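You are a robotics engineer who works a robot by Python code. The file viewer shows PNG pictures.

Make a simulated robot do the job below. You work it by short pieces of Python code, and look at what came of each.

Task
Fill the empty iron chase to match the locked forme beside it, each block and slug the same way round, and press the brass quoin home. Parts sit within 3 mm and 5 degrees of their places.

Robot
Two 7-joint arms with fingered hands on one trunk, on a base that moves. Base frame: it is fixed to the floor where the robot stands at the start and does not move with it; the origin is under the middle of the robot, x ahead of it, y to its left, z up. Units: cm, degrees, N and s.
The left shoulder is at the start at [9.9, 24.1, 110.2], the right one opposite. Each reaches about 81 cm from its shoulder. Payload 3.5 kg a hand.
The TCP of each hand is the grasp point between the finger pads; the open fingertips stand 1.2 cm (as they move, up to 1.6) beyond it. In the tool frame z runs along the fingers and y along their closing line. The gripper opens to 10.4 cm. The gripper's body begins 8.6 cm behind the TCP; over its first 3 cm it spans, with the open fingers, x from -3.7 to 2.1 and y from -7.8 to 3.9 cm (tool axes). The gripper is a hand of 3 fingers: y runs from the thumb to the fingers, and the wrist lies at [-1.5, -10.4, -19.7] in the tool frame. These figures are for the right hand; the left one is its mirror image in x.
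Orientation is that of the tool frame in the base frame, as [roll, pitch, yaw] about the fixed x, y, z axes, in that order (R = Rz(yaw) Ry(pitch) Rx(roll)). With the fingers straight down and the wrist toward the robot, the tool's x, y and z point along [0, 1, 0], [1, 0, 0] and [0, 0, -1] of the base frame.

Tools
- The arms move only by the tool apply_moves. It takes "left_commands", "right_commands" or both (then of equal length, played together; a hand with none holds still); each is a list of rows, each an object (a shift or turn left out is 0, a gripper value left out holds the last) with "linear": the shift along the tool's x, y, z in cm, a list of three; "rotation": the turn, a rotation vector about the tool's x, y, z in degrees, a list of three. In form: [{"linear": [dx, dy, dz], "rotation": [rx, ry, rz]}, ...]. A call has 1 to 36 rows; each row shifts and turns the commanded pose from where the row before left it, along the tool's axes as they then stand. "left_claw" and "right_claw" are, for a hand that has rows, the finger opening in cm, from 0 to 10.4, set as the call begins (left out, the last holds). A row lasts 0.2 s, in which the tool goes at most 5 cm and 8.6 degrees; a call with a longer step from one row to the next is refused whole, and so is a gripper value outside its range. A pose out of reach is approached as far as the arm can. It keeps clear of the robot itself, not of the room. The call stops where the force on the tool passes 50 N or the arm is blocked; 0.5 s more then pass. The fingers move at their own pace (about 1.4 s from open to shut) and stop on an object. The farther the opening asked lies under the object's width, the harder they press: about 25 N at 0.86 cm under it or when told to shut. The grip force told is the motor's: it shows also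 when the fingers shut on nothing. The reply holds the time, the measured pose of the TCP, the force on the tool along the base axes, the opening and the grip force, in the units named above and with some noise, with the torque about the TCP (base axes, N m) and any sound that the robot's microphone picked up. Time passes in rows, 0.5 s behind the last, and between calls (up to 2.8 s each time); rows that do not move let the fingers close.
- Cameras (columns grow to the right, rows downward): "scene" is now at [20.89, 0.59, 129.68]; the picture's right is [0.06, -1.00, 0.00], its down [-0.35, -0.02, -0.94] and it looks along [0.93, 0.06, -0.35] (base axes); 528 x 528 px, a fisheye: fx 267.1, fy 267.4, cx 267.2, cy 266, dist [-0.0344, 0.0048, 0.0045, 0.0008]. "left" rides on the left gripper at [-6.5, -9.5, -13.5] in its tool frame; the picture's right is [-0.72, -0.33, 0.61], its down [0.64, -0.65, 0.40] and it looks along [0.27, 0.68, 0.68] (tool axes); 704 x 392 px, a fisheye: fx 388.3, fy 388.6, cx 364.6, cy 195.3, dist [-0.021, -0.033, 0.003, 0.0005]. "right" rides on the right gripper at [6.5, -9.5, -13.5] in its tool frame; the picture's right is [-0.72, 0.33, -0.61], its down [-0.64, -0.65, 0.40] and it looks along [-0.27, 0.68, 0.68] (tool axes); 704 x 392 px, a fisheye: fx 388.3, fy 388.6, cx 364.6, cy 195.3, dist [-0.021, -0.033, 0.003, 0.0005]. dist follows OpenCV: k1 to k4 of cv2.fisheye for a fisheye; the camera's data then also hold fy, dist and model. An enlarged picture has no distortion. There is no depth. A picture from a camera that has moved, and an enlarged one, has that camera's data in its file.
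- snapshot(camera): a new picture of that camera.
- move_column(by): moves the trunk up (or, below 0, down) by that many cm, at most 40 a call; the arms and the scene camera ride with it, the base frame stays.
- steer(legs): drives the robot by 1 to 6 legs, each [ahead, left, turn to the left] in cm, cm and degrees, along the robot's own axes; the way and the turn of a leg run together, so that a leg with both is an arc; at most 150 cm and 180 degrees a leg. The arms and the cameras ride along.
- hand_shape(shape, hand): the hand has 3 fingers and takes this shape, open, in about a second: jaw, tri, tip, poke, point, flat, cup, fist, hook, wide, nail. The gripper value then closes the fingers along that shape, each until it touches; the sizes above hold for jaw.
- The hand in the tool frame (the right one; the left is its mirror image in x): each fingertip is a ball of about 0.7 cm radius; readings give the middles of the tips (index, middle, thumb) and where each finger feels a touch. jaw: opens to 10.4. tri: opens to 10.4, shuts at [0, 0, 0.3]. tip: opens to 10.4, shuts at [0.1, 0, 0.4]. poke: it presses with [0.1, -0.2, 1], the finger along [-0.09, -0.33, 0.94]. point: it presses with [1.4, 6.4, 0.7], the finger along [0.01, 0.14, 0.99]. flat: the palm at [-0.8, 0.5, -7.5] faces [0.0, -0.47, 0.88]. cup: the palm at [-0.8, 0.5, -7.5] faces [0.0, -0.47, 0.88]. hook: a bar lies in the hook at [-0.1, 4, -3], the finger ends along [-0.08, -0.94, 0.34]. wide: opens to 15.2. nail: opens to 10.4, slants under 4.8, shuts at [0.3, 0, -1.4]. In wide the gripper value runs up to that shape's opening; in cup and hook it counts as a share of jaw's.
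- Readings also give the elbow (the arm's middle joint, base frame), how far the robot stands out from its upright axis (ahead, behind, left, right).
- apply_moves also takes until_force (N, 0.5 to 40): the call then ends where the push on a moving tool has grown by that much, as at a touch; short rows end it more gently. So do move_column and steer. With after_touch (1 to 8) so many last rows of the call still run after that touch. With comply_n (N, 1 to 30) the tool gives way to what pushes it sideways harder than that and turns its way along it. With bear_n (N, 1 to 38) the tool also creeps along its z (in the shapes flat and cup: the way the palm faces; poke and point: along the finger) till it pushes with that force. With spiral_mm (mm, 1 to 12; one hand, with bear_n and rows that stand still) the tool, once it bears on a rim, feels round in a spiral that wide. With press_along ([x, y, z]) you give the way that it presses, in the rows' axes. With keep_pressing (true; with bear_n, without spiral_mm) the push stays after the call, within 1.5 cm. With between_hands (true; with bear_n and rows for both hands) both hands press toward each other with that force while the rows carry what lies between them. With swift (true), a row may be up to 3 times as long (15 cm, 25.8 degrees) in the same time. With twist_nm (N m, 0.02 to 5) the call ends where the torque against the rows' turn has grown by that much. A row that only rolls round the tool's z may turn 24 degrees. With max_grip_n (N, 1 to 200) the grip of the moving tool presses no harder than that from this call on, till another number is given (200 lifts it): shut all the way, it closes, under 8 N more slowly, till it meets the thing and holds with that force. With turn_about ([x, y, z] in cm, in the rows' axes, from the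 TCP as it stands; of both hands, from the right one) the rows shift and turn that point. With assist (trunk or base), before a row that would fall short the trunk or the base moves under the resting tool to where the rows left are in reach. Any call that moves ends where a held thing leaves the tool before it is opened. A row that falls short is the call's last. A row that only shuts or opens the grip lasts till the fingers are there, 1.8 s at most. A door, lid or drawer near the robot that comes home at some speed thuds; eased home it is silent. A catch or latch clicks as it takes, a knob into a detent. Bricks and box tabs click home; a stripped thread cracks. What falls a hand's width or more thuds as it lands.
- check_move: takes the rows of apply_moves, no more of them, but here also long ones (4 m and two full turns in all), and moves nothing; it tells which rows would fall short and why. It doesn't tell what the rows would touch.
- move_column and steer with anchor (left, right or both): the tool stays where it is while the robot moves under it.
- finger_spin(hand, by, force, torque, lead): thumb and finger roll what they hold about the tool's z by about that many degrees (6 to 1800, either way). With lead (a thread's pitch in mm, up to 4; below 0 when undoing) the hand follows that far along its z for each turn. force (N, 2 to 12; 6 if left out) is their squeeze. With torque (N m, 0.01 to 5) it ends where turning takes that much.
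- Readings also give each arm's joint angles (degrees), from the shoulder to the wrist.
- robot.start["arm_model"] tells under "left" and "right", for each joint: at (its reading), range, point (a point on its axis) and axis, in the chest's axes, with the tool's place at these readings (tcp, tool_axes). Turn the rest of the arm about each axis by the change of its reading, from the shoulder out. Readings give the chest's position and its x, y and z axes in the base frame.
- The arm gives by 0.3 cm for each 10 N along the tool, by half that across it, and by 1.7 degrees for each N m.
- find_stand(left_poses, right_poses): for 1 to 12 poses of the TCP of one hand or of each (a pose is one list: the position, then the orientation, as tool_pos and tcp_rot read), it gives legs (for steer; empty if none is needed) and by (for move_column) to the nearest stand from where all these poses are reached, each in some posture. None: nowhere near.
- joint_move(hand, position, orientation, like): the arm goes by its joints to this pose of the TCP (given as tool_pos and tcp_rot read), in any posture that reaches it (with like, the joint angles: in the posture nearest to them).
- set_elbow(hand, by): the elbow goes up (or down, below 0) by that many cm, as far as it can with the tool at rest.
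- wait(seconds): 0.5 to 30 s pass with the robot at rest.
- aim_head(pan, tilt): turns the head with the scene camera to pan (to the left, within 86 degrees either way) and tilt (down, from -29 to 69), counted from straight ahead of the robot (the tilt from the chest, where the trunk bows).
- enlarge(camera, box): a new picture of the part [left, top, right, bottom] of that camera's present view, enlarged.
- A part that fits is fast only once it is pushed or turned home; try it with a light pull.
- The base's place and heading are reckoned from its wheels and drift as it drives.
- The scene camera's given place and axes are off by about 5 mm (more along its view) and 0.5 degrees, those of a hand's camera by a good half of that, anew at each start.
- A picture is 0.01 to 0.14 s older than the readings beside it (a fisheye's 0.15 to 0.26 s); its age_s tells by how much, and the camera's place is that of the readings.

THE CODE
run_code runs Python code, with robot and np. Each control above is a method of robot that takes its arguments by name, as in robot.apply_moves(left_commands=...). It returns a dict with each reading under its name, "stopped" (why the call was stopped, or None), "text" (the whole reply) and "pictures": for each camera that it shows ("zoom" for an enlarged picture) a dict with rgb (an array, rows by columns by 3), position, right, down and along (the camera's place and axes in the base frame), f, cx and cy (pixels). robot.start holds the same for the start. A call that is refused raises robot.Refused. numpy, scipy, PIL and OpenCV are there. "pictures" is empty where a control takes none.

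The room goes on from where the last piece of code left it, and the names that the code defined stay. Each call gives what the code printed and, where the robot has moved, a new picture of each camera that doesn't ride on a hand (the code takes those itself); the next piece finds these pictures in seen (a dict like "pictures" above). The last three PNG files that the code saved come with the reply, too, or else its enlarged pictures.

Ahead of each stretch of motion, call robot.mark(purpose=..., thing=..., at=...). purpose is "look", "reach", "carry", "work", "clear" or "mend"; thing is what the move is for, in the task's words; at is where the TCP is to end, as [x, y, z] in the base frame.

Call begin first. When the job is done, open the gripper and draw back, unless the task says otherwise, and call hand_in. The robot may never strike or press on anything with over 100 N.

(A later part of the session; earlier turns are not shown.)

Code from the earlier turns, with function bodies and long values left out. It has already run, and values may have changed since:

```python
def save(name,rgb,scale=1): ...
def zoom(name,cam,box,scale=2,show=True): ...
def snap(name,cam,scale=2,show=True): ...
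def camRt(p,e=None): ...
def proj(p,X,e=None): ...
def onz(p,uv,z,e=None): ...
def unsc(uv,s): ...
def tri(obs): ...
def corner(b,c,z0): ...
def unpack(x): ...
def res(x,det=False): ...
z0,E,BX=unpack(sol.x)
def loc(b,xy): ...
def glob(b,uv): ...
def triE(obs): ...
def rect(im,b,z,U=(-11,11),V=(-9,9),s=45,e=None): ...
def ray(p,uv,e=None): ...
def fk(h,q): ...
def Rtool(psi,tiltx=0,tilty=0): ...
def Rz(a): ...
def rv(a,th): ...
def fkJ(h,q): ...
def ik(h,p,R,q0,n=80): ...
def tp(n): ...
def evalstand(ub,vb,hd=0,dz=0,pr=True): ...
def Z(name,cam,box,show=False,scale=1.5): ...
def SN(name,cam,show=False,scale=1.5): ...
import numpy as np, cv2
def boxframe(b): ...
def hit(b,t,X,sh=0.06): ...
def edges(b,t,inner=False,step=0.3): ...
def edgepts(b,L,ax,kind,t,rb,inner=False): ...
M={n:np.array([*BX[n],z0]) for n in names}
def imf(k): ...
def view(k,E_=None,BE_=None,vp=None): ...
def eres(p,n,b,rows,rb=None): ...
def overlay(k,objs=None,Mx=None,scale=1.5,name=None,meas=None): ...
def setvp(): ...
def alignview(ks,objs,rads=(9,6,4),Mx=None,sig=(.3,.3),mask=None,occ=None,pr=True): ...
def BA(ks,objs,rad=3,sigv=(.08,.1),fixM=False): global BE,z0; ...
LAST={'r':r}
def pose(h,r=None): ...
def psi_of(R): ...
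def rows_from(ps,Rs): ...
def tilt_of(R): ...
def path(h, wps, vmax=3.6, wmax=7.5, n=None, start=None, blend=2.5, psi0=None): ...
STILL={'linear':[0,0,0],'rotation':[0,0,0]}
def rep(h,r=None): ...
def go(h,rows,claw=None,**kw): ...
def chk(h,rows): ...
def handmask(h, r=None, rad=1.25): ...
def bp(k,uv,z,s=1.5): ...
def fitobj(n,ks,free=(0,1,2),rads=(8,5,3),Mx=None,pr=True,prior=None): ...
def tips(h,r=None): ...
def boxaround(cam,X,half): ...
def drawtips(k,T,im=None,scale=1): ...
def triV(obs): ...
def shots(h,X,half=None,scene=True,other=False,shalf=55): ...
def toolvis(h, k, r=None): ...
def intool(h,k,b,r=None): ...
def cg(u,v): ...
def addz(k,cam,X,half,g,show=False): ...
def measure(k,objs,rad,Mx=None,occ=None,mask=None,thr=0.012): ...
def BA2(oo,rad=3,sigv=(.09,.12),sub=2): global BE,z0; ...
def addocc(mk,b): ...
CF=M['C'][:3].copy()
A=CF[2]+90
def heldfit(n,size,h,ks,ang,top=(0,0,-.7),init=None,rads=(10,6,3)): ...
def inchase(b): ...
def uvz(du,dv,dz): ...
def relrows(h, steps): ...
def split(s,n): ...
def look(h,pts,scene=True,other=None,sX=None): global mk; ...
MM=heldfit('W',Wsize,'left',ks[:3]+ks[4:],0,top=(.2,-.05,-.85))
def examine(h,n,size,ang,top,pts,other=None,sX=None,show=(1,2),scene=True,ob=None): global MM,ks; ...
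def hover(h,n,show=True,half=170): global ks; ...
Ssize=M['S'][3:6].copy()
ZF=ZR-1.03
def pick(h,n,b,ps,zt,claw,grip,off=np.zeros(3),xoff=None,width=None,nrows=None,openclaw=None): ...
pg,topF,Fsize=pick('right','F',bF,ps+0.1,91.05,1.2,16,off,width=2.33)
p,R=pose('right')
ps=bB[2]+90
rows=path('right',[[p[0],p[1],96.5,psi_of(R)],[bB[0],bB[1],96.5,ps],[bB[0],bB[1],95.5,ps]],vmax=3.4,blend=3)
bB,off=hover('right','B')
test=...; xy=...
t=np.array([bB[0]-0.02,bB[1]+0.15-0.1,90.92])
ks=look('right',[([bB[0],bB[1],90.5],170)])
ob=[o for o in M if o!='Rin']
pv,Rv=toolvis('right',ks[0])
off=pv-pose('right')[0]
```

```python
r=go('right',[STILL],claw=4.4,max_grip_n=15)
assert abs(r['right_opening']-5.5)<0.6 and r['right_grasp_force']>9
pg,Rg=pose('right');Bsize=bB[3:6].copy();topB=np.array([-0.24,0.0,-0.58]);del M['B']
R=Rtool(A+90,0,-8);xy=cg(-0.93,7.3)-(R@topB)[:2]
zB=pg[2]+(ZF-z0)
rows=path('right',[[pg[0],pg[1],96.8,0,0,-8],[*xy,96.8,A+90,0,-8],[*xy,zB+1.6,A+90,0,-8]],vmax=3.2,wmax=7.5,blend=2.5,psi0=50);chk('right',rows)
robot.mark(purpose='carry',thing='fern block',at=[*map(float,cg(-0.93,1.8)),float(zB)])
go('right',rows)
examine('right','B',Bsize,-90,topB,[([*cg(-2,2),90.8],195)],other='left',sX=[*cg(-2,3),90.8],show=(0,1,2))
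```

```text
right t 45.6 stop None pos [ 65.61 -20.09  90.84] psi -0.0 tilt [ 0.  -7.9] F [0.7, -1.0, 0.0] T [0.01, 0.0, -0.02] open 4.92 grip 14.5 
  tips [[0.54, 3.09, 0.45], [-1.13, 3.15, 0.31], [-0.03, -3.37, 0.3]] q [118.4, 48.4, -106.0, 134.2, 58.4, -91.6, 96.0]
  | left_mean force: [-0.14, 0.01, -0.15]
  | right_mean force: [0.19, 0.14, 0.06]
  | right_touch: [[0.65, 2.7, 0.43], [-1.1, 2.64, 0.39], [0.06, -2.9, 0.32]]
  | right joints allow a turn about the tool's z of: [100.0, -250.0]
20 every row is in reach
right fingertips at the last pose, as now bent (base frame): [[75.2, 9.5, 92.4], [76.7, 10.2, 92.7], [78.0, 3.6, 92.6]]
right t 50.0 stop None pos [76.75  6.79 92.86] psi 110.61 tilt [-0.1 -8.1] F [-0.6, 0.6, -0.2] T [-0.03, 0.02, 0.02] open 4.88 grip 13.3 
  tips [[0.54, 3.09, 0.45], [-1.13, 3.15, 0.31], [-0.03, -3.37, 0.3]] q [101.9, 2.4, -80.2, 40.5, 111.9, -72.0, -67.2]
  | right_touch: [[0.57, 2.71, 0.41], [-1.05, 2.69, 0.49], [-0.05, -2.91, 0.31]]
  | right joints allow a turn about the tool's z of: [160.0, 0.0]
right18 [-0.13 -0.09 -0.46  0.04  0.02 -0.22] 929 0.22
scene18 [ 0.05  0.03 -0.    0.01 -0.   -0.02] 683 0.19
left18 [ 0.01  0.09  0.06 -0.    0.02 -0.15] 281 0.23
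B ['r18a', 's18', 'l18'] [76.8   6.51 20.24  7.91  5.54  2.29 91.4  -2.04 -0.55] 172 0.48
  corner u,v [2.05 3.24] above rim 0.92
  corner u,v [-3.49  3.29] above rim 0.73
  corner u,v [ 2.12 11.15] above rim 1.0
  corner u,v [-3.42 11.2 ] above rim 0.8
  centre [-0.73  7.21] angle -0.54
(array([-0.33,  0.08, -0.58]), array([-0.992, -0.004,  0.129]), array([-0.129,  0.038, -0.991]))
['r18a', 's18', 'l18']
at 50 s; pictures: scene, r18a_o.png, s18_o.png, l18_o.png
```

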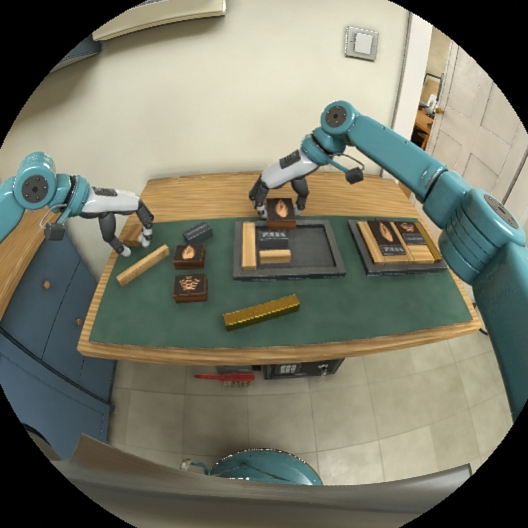

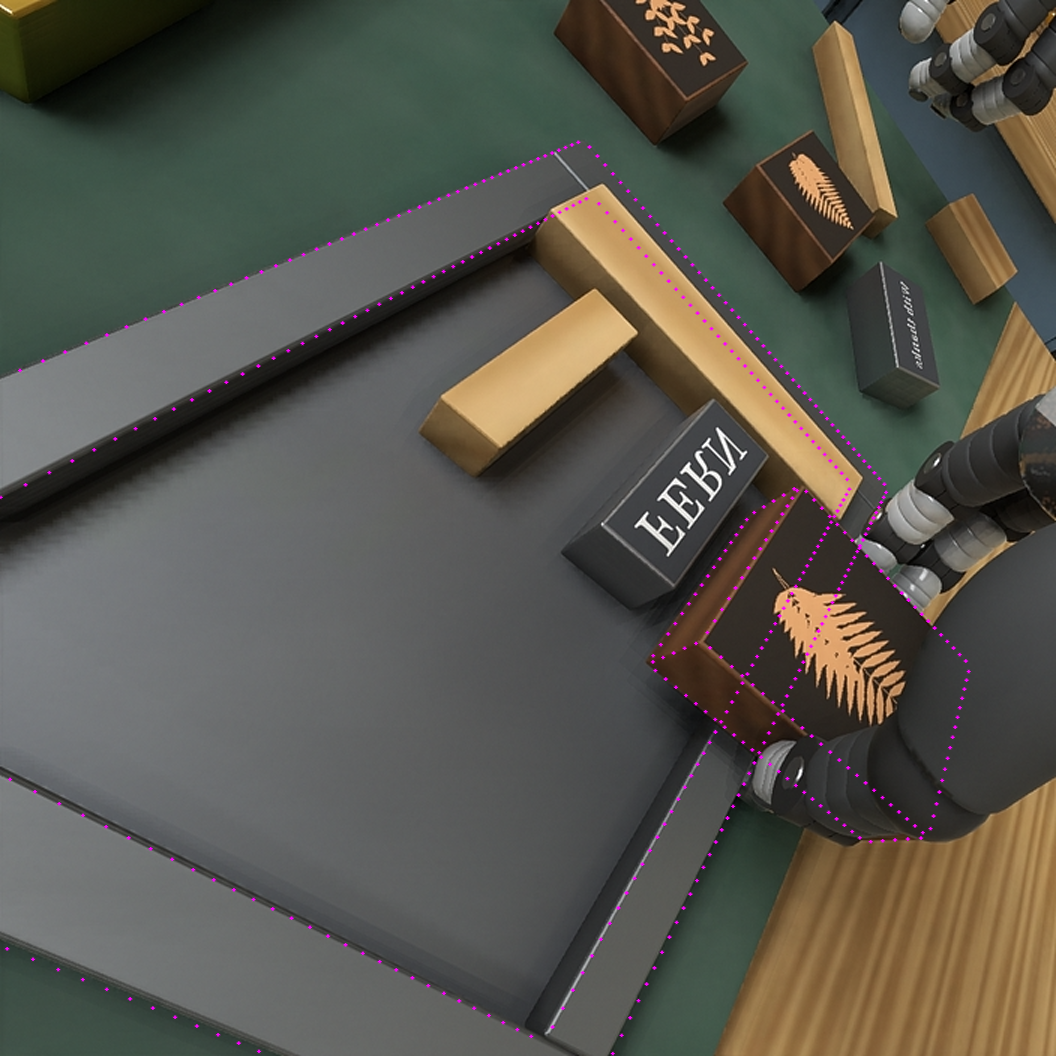

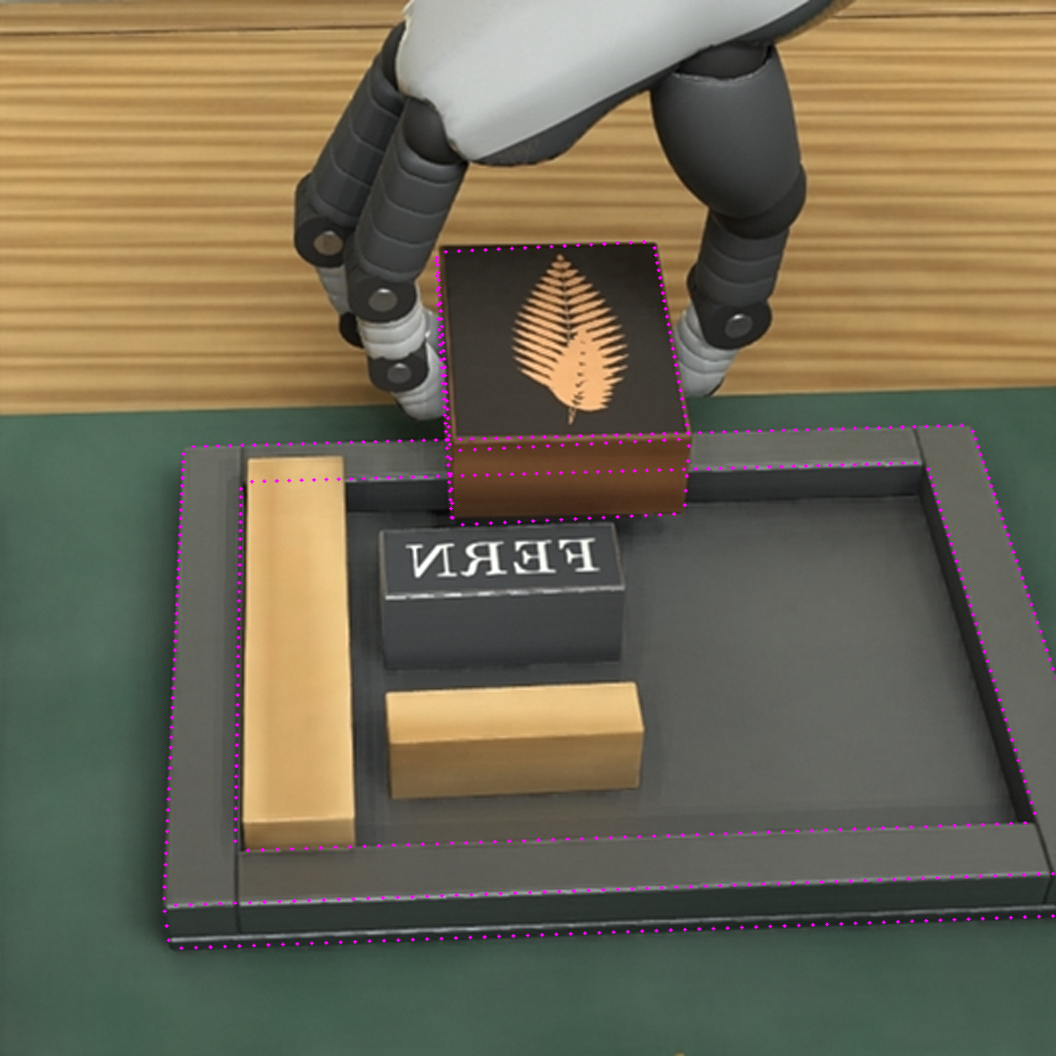

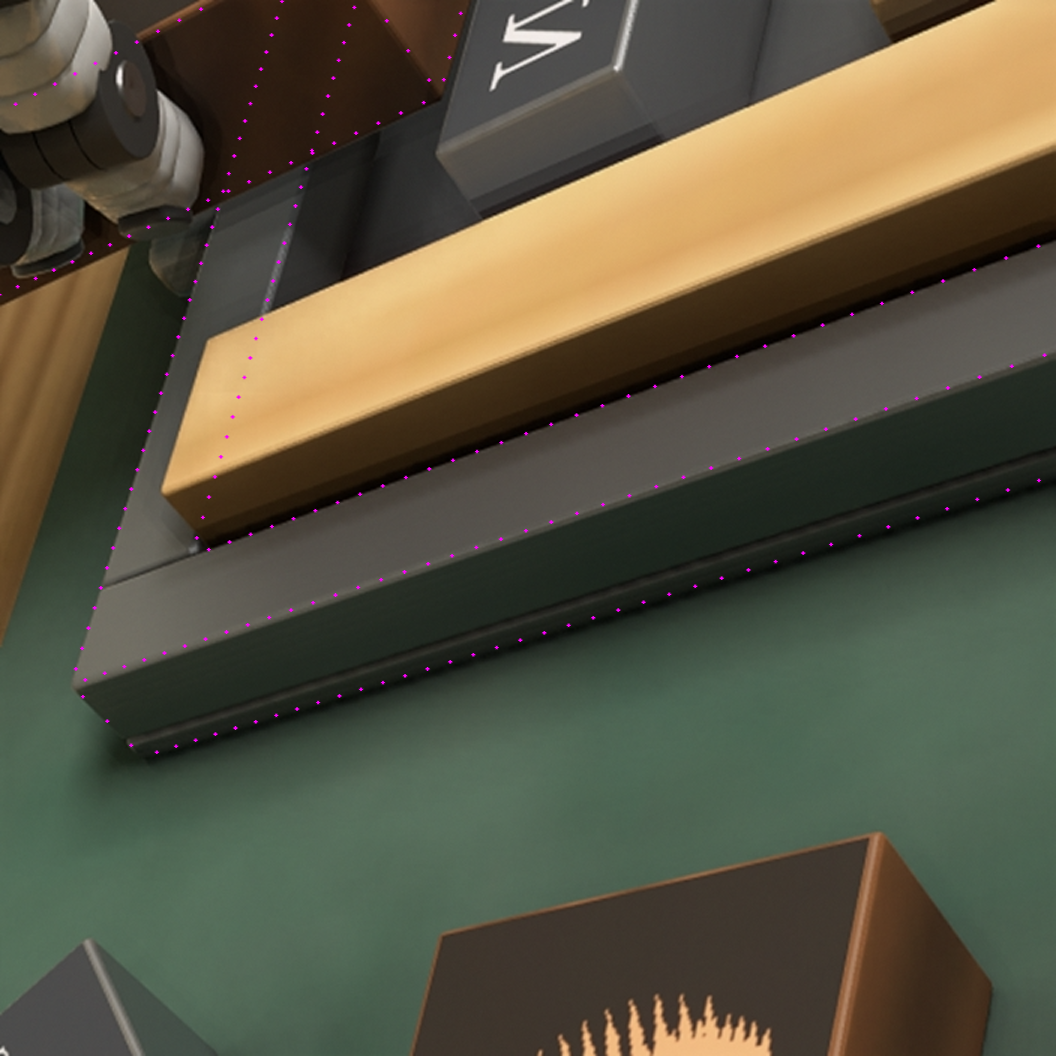

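```python
steps=[[-0.03,-0.1,-0.25,0,0,-0.2],[-0.04,-0.25,-0.25,0,0,-0.2]]+split([0,-4.4,0],11)+[[0,-0.25,0],[0,-0.12,0]]
go('right',relrows('right',steps),until_force=7)
Fm=M.pop('F');Sm=M.pop('S')
examine('right','B',Bsize,-90,topB,[([*cg(-2,0),90.8],195)],other='left',sX=[*cg(-2,0),90.8],show=())
def fitat(n,size,u,v,ang,ks,rads=(10,6,3)):
    MM[n]=np.array([*cg(u,v),CF[2]+ang,*size,ZF]);fitobj(n,ks,Mx=MM,rads=rads,pr=False);b=MM[n];print(n,'u,v',loc(CF,b).round(2),'ang',round((b[2]-CF[2]+45)%90-45,2))
vb=loc(CF,MM['B'])[1]-Bsize[0]/2
fitat('F',Fsize,-2.46,vb-1.165,0,ks);fitat('S',Ssize,-2.46,vb-2.33-0.775,0,ks)
overlay(ks[0],['B','F','S','Ci'],MM);overlay(ks[1],['B','F','S','Ci'],MM,scale=2)
```

```text
right t 53.4 stop None pos [71.99  5.01 92.54] psi 111.0 tilt [ 0.  -8.1] F [1.9, 0.4, -0.8] T [-0.02, -0.04, -0.01] open 4.88 grip 13.5 
  tips [[0.54, 3.09, 0.45], [-1.13, 3.15, 0.31], [-0.03, -3.37, 0.3]] q [102.1, 14.8, -84.1, 68.0, 110.4, -64.6, -53.2]
  | right_touch: [[0.63, 2.72, 0.41], [-1.11, 2.71, 0.33], [0.01, -2.86, 0.3]]
  | right joints allow a turn about the tool's z of: [190.0, -40.0]
right19 [-0.17  0.1  -0.11 -0.05  0.03 -0.14] 718 0.21
scene19 [ 0.01 -0.01  0.06 -0.    0.01 -0.01] 472 0.22
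left19 [ 0.05  0.15  0.09 -0.    0.12  0.01] 249 0.19
B ['r19a', 's19', 'l19'] [72.09  4.79 20.22  7.91  5.54  2.29 90.62 -0.37  0.21] 171 0.26
  corner u,v [ 1.95 -1.79] above rim 0.12
  corner u,v [-3.59 -1.73] above rim 0.08
  corner u,v [2.03 6.13] above rim 0.09
  corner u,v [-3.51  6.18] above rim 0.05
  centre [-0.79  2.2 ] angle -0.56
(array([-0.18, -0.05, -0.44]), array([-0.99 , -0.013,  0.142]), array([-0.142,  0.007, -0.99 ]))
['r19a', 's19', 'l19']
F u,v [-2.55 -3.01] ang -0.2
S u,v [-2.48 -4.98] ang -0.3
at 53 s; pictures: scene, r19a_o.png, s19_o.png
```

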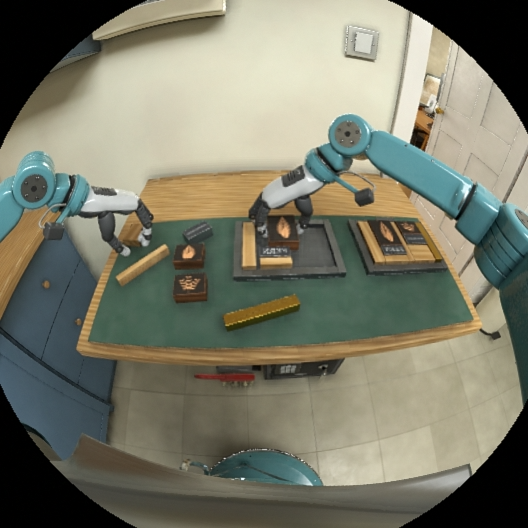

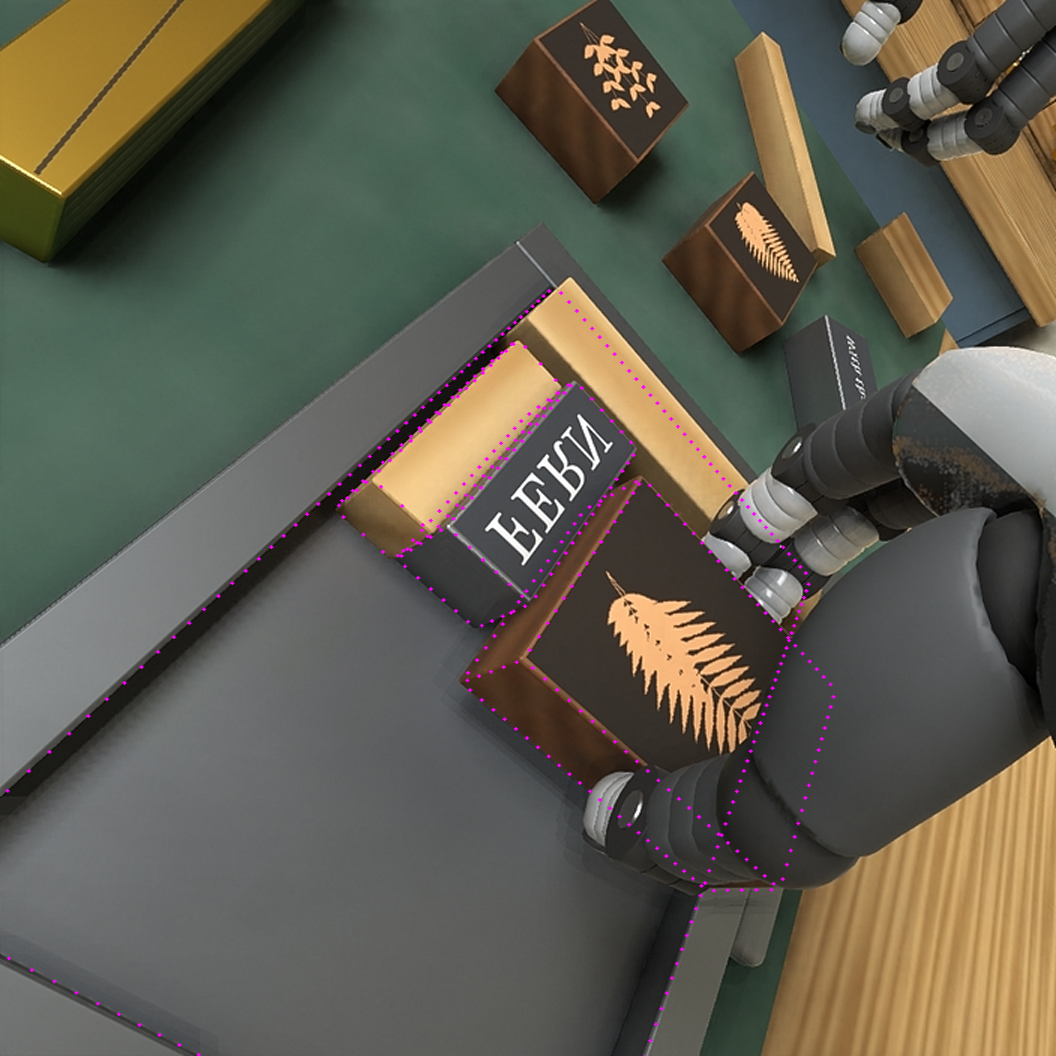

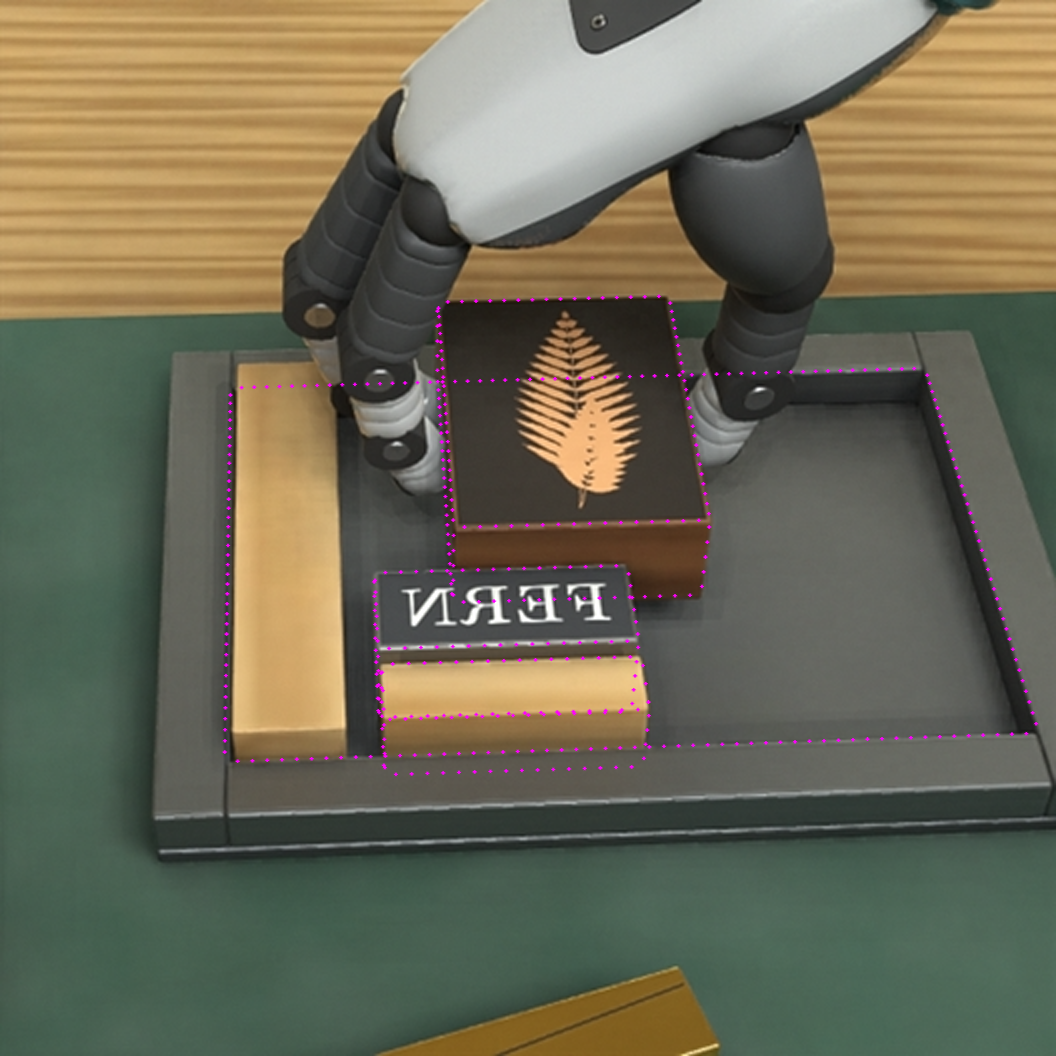

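```python
steps=[[0,-0.13,0,0,0,-0.15],[0,-0.13,0,0,0,-0.15],[0,0,0],[0,0.03,-0.15]]+split([0,0,-1.35],8)
go('right',relrows('right',steps),until_force=5)
examine('right','B',Bsize,-90,topB,[([*cg(-2,0),90.8],195)],other='left',sX=[*cg(-2,0),90.8],show=())
vb=loc(CF,MM['B'])[1]-Bsize[0]/2
fitat('F',Fsize,-2.5,vb-1.2,0,ks,(5,3));fitat('S',Ssize,-2.46,vb-2.36-0.775,0,ks,(5,3))
overlay(ks[1],['B','F','S','Ci'],MM,scale=2);overlay(ks[2],['B','F','S','Ci'],MM)
```

```text
right t 56.1 stop None pos [71.73  4.86 91.27] psi 110.91 tilt [-0.1 -8.2] F [-0.2, 0.1, 4.0] T [-0.07, -0.04, 0.0] open 4.88 grip 13.7 
  tips [[0.54, 3.09, 0.45], [-1.13, 3.15, 0.31], [-0.03, -3.37, 0.3]] q [100.7, 15.2, -84.3, 69.0, 109.3, -63.5, -53.1]
  | right_touch: [[0.65, 2.71, 0.35], [-1.05, 2.75, 0.37], [0.0, -2.93, 0.3]]
  | right joints allow a turn about the tool's z of: [190.0, -40.0]
right20 [-0.21  0.1  -0.2  -0.13  0.15 -0.23] 639 0.21
scene20 [ 0.01 -0.01  0.09 -0.    0.02 -0.  ] 460 0.21
left20 [0.03 0.14 0.09 0.   0.08 0.  ] 254 0.22
B ['r20a', 's20', 'l20'] [71.78  4.71 20.37  7.91  5.54  2.29 89.44 -0.74 -0.33] 150 0.54
  corner u,v [ 1.93 -2.08] above rim -1.09
  corner u,v [-3.61 -2.04] above rim -1.16
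  corner u,v [1.99 5.83] above rim -1.04
  corner u,v [-3.55  5.87] above rim -1.12
  centre [-0.83  1.89] angle -0.4
(array([-0.26,  0.12, -0.51]), array([-0.991, -0.009,  0.132]), array([-0.132,  0.016, -0.991]))
['r20a', 's20', 'l20']
F u,v [-2.56 -3.31] ang -0.29
S u,v [-2.49 -5.28] ang -0.38
at 56 s; pictures: scene, s20_o.png, l20_o.png
```

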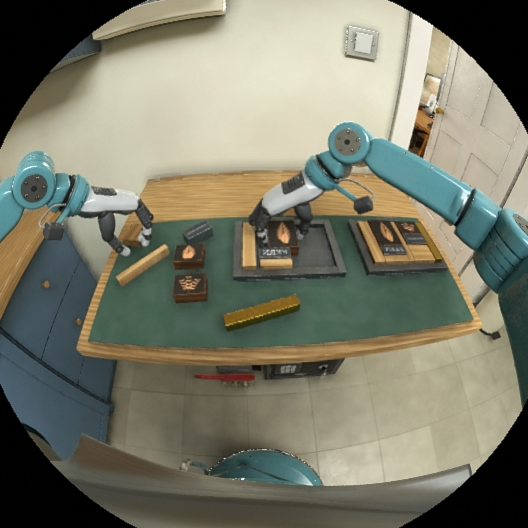

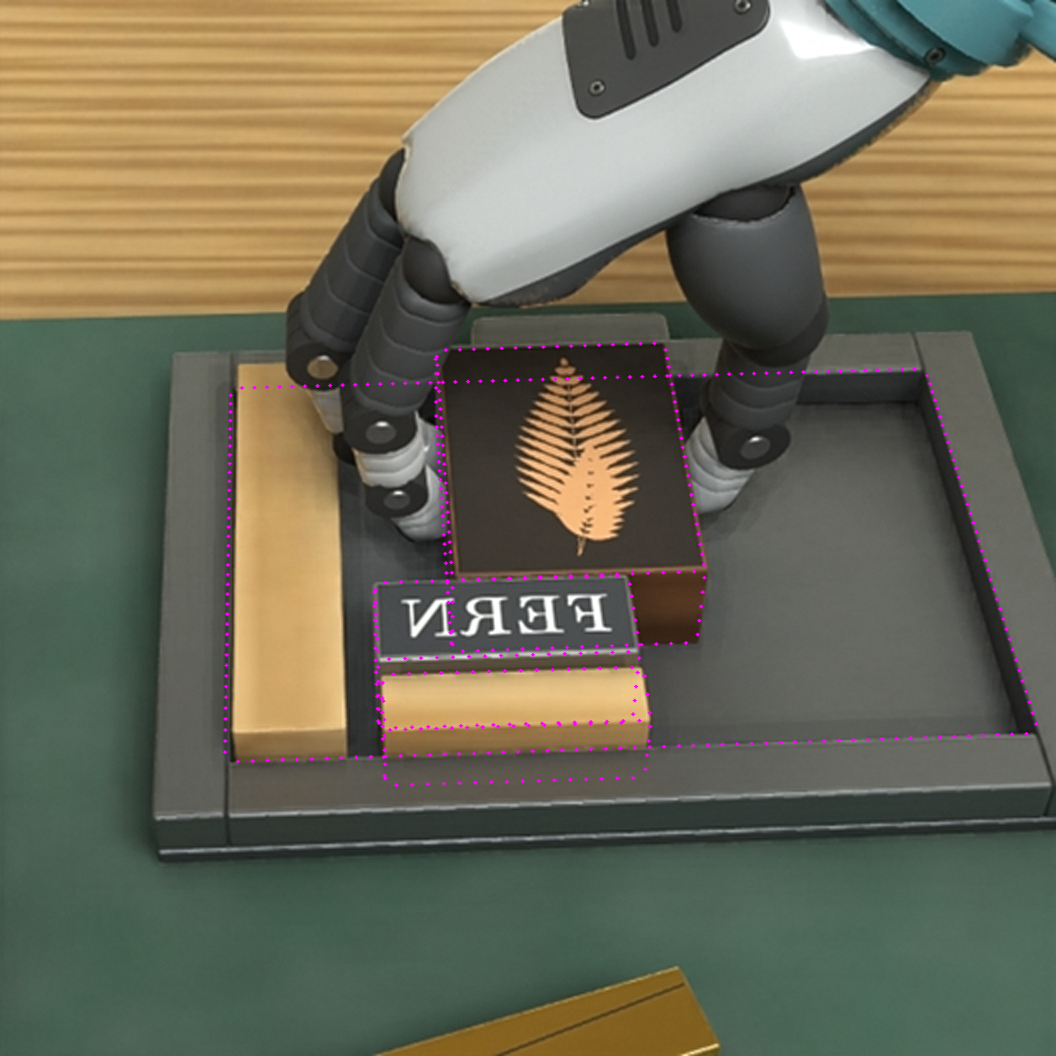

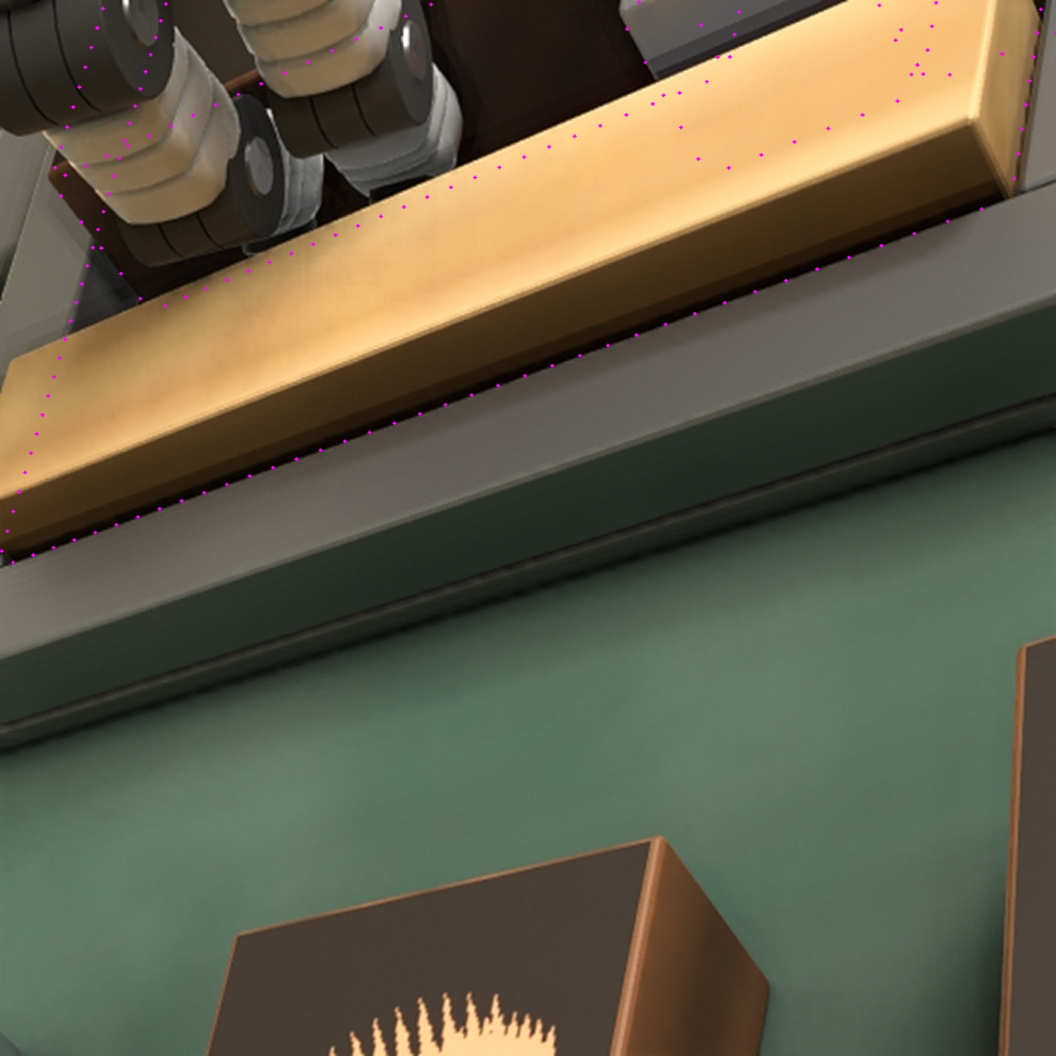

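```python
p,R=pose('right');park=np.array([*cg(27,-6),100.0])
robot.mark(purpose='clear',thing='fern block',at=[float(v) for v in park])
go('right',[STILL],claw=6.2)
for n in 'BFS': M[n]=np.array([*MM[n][:6],ZF])
bN,off=hover('left','N',half=190)
```

```text
right t 57.8 stop None pos [71.73  4.86 91.28] psi 110.91 tilt [-0.1 -8.1] F [0.0, -1.1, 0.6] T [0.01, 0.0, -0.03] open 6.22 grip 0.1 
  tips [[0.63, 3.82, 0.43], [-1.05, 3.75, 0.41], [0.05, -3.97, 0.32]] q [100.7, 15.2, -84.3, 69.1, 109.3, -63.6, -53.0]
  | left_mean force: [-0.06, 0.05, 0.29]
  | right_mean force: [0.23, 0.04, 0.61]
  | right_touch: [-, [-0.95, 5.27, -0.11], -]
  | right joints allow a turn about the tool's z of: [190.0, -40.0]
left21 [ 0.06  0.13  0.25 -0.13  0.09 -0.05] 854 0.17
scene21 [-0.01 -0.01  0.01 -0.   -0.    0.01] 335 0.1
N ['l21a', 's21'] [ 57.06  28.23 -26.09  11.95   1.36   1.85  89.08] 257 0.06
moved [-0.01  0.    0.  ]
vis-read [ 0.14  0.04 -0.24] -0.08
at 58 s; pictures: scene, l21a_o.png, s21_o.png
```

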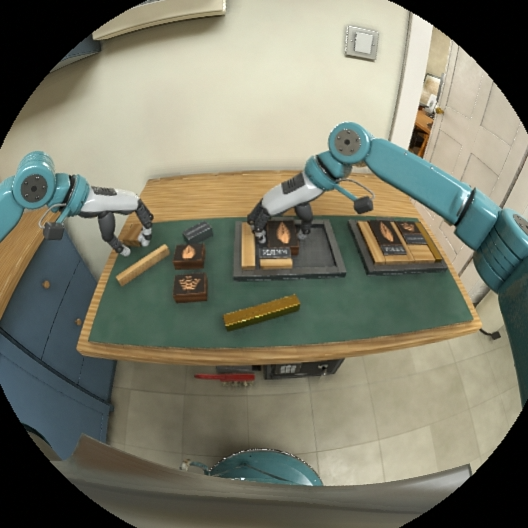

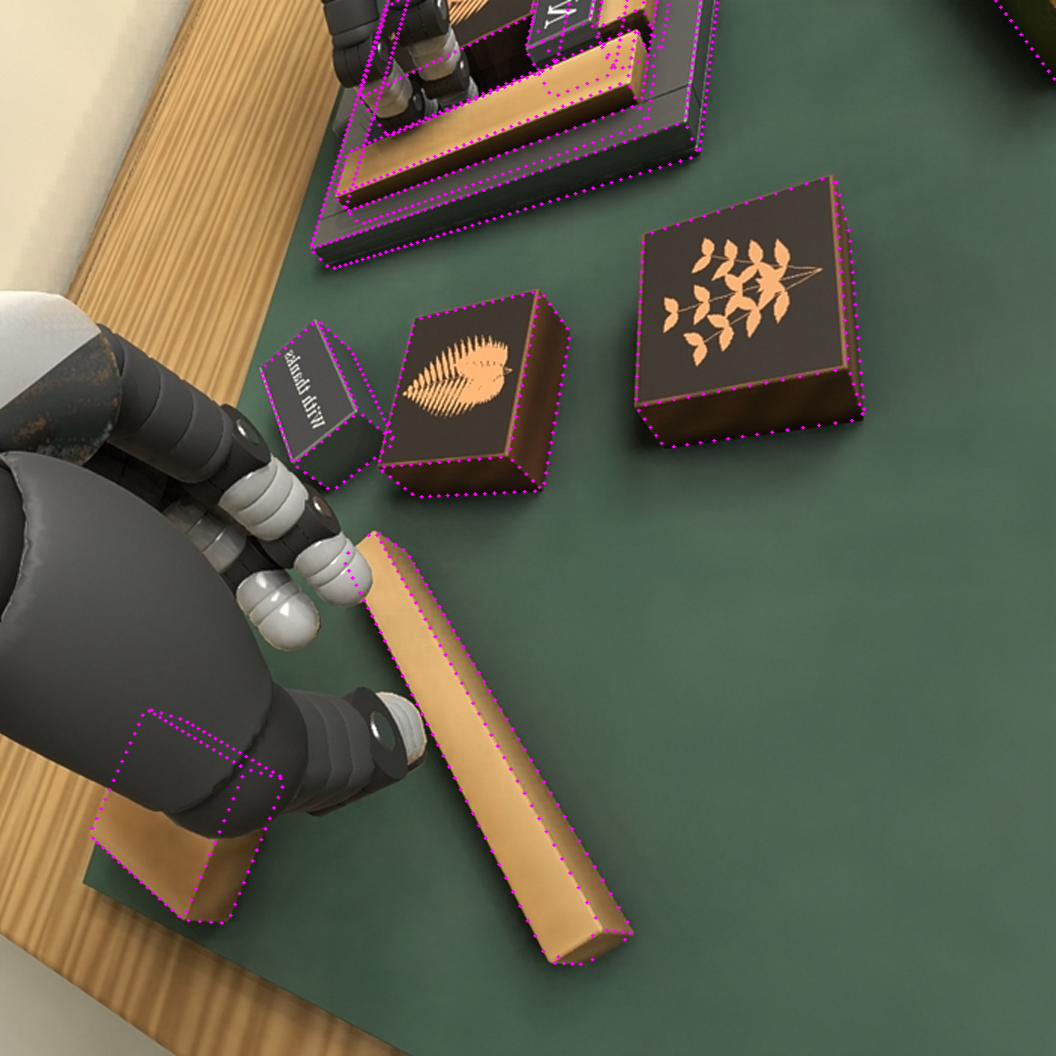

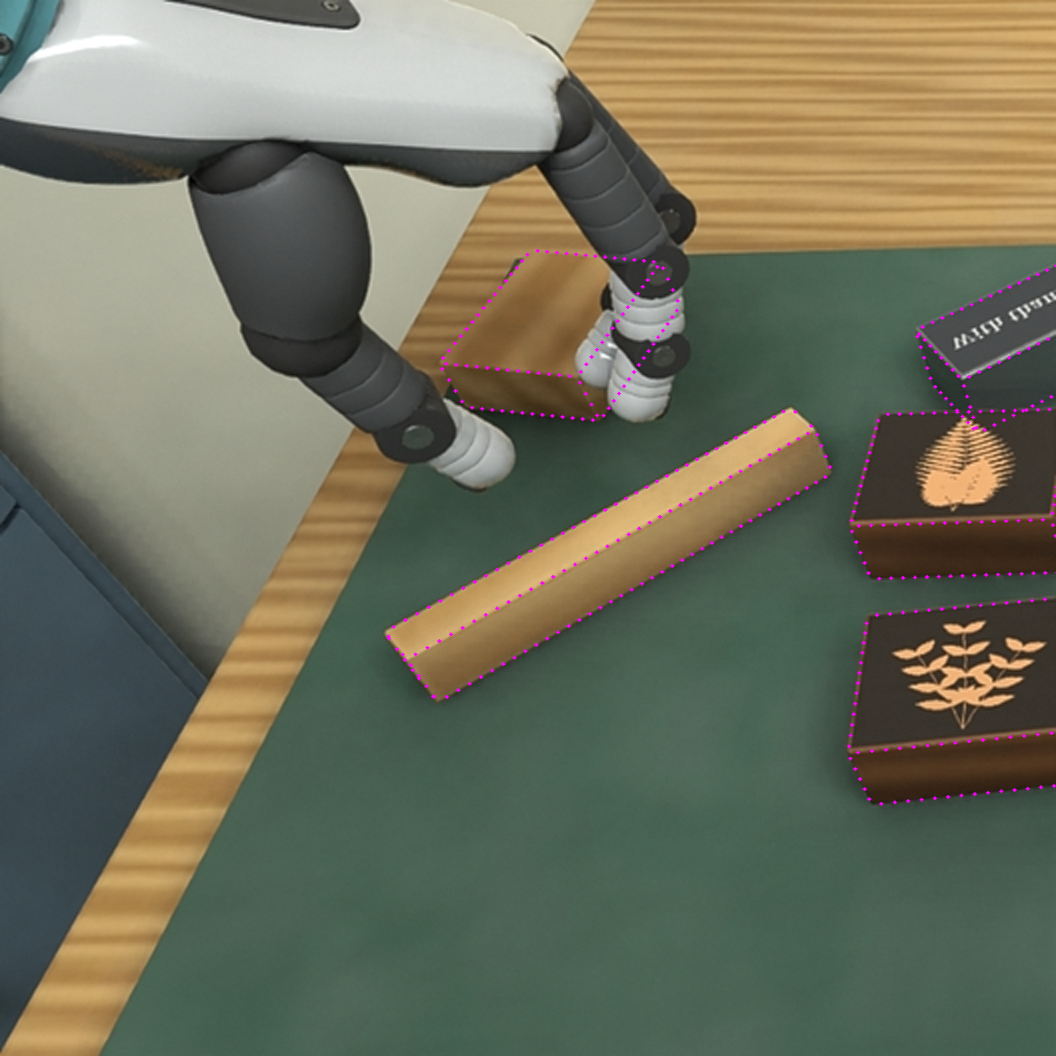

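```python
p,R=pose('right');RN=Rtool(bN[2]);t=np.array([bN[0],bN[1],90.62])-0.22*RN[:,0]-np.array([0.08,0.02,0])
wr=[[p[0],p[1],98,psi_of(R),0,-8],[*park,85,0,0]]
n=max(11,len(path('right',wr,vmax=3.4)))
rr=path('right',wr,n=n,blend=3)
rl=path('left',[[*t,bN[2]+0.1,-0.4,0]],n=n-3);rl=[STILL]*3+rl
print(n,robot.check_move(left_commands=rl,right_commands=rr)['text'])
robot.mark(purpose='reach',thing='narrow wooden furniture',at=[float(v) for v in t])
LAST['r']=robot.apply_moves(left_commands=rl,right_commands=rr,left_claw=12.75);rep('left');rep('right')
def atgrip(h,n,X,half=190):
    global ks
    b=M[n];ks=look(h,[([b[0],b[1],90.5],half),(X,55)],sX=X);ob=[o for o in M if o!='Rin']
    alignview(ks[:2],ob,rads=(12,6,3),sig=(.1,.08));alignview(ks[2:],ob,rads=(4,3),sig=(.03,.03))
    print(intool(h,ks[0],M[n]));pv,Rv=toolvis(h,ks[0]);off=pv-pose(h)[0];print('vis-read',off.round(2))
    T=pv+np.array(LAST['r'][h+'_fingertips'])@Rv.T
    save(ks[0],drawtips(ks[0],T,scale=1.5));save(ks[1],drawtips(ks[1],T,scale=1.5));save(ks[2],drawtips(ks[2],T,scale=2));return off
off=atgrip('left','N',[62.8,25.4,90.8])
```

```text
13 every row is in reach
left fingertips at the last pose, as now bent (base frame): [[58.2, 26.7, 90.1], [58.9, 28.2, 90.1], [54.9, 29.0, 90.2]]
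right fingertips at the last pose, as now bent (base frame): [[74.1, -20.2, 99.3], [75.8, -20.3, 99.3], [74.1, -28.0, 99.4]]
left t 60.9 stop None pos [56.72 28.17 90.43] psi -26.1 tilt [-0.4  0.1] F [-0.4, -0.8, 0.7] T [0.02, -0.01, -0.01] open 12.86 grip 0.1 
  tips [[-0.64, 6.98, -0.47], [1.15, 7.07, -0.33], [-0.02, -7.14, -0.57]] q [89.1, 77.6, -74.5, 122.8, 83.4, -56.2, 8.4]
  | left joints allow a turn about the tool's z of: [180.0, -150.0]
  | right joints allow a turn about the tool's z of: [220.0, -70.0]
right t 60.9 stop None pos [ 74.56 -23.96  99.63] psi 85.6 tilt [ 0.3 -0.1] F [0.0, 0.2, -0.1] T [0.03, 0.02, -0.01] open 6.26 grip 0.0 
  tips [[0.63, 3.82, 0.43], [-1.05, 3.75, 0.41], [0.05, -3.97, 0.32]] q [108.1, 57.0, -79.8, 85.5, 117.3, -78.0, -44.2]
  | left joints allow a turn about the tool's z of: [180.0, -150.0]
  | right joints allow a turn about the tool's z of: [220.0, -70.0]
left22 [ 0.08  0.05  0.08 -0.06 -0.01 -0.08] 541 0.23
scene22 [-0.    0.01 -0.01  0.   -0.    0.01] 426 0.15
(array([ 0.23,  0.28, -0.62]), array([0.002, 1.   , 0.007]), array([ 0.002,  0.007, -1.   ]))
vis-read [ 0.   -0.02 -0.12]
at 61 s; pictures: scene, l22a.png, l22b.png, s22.png
```

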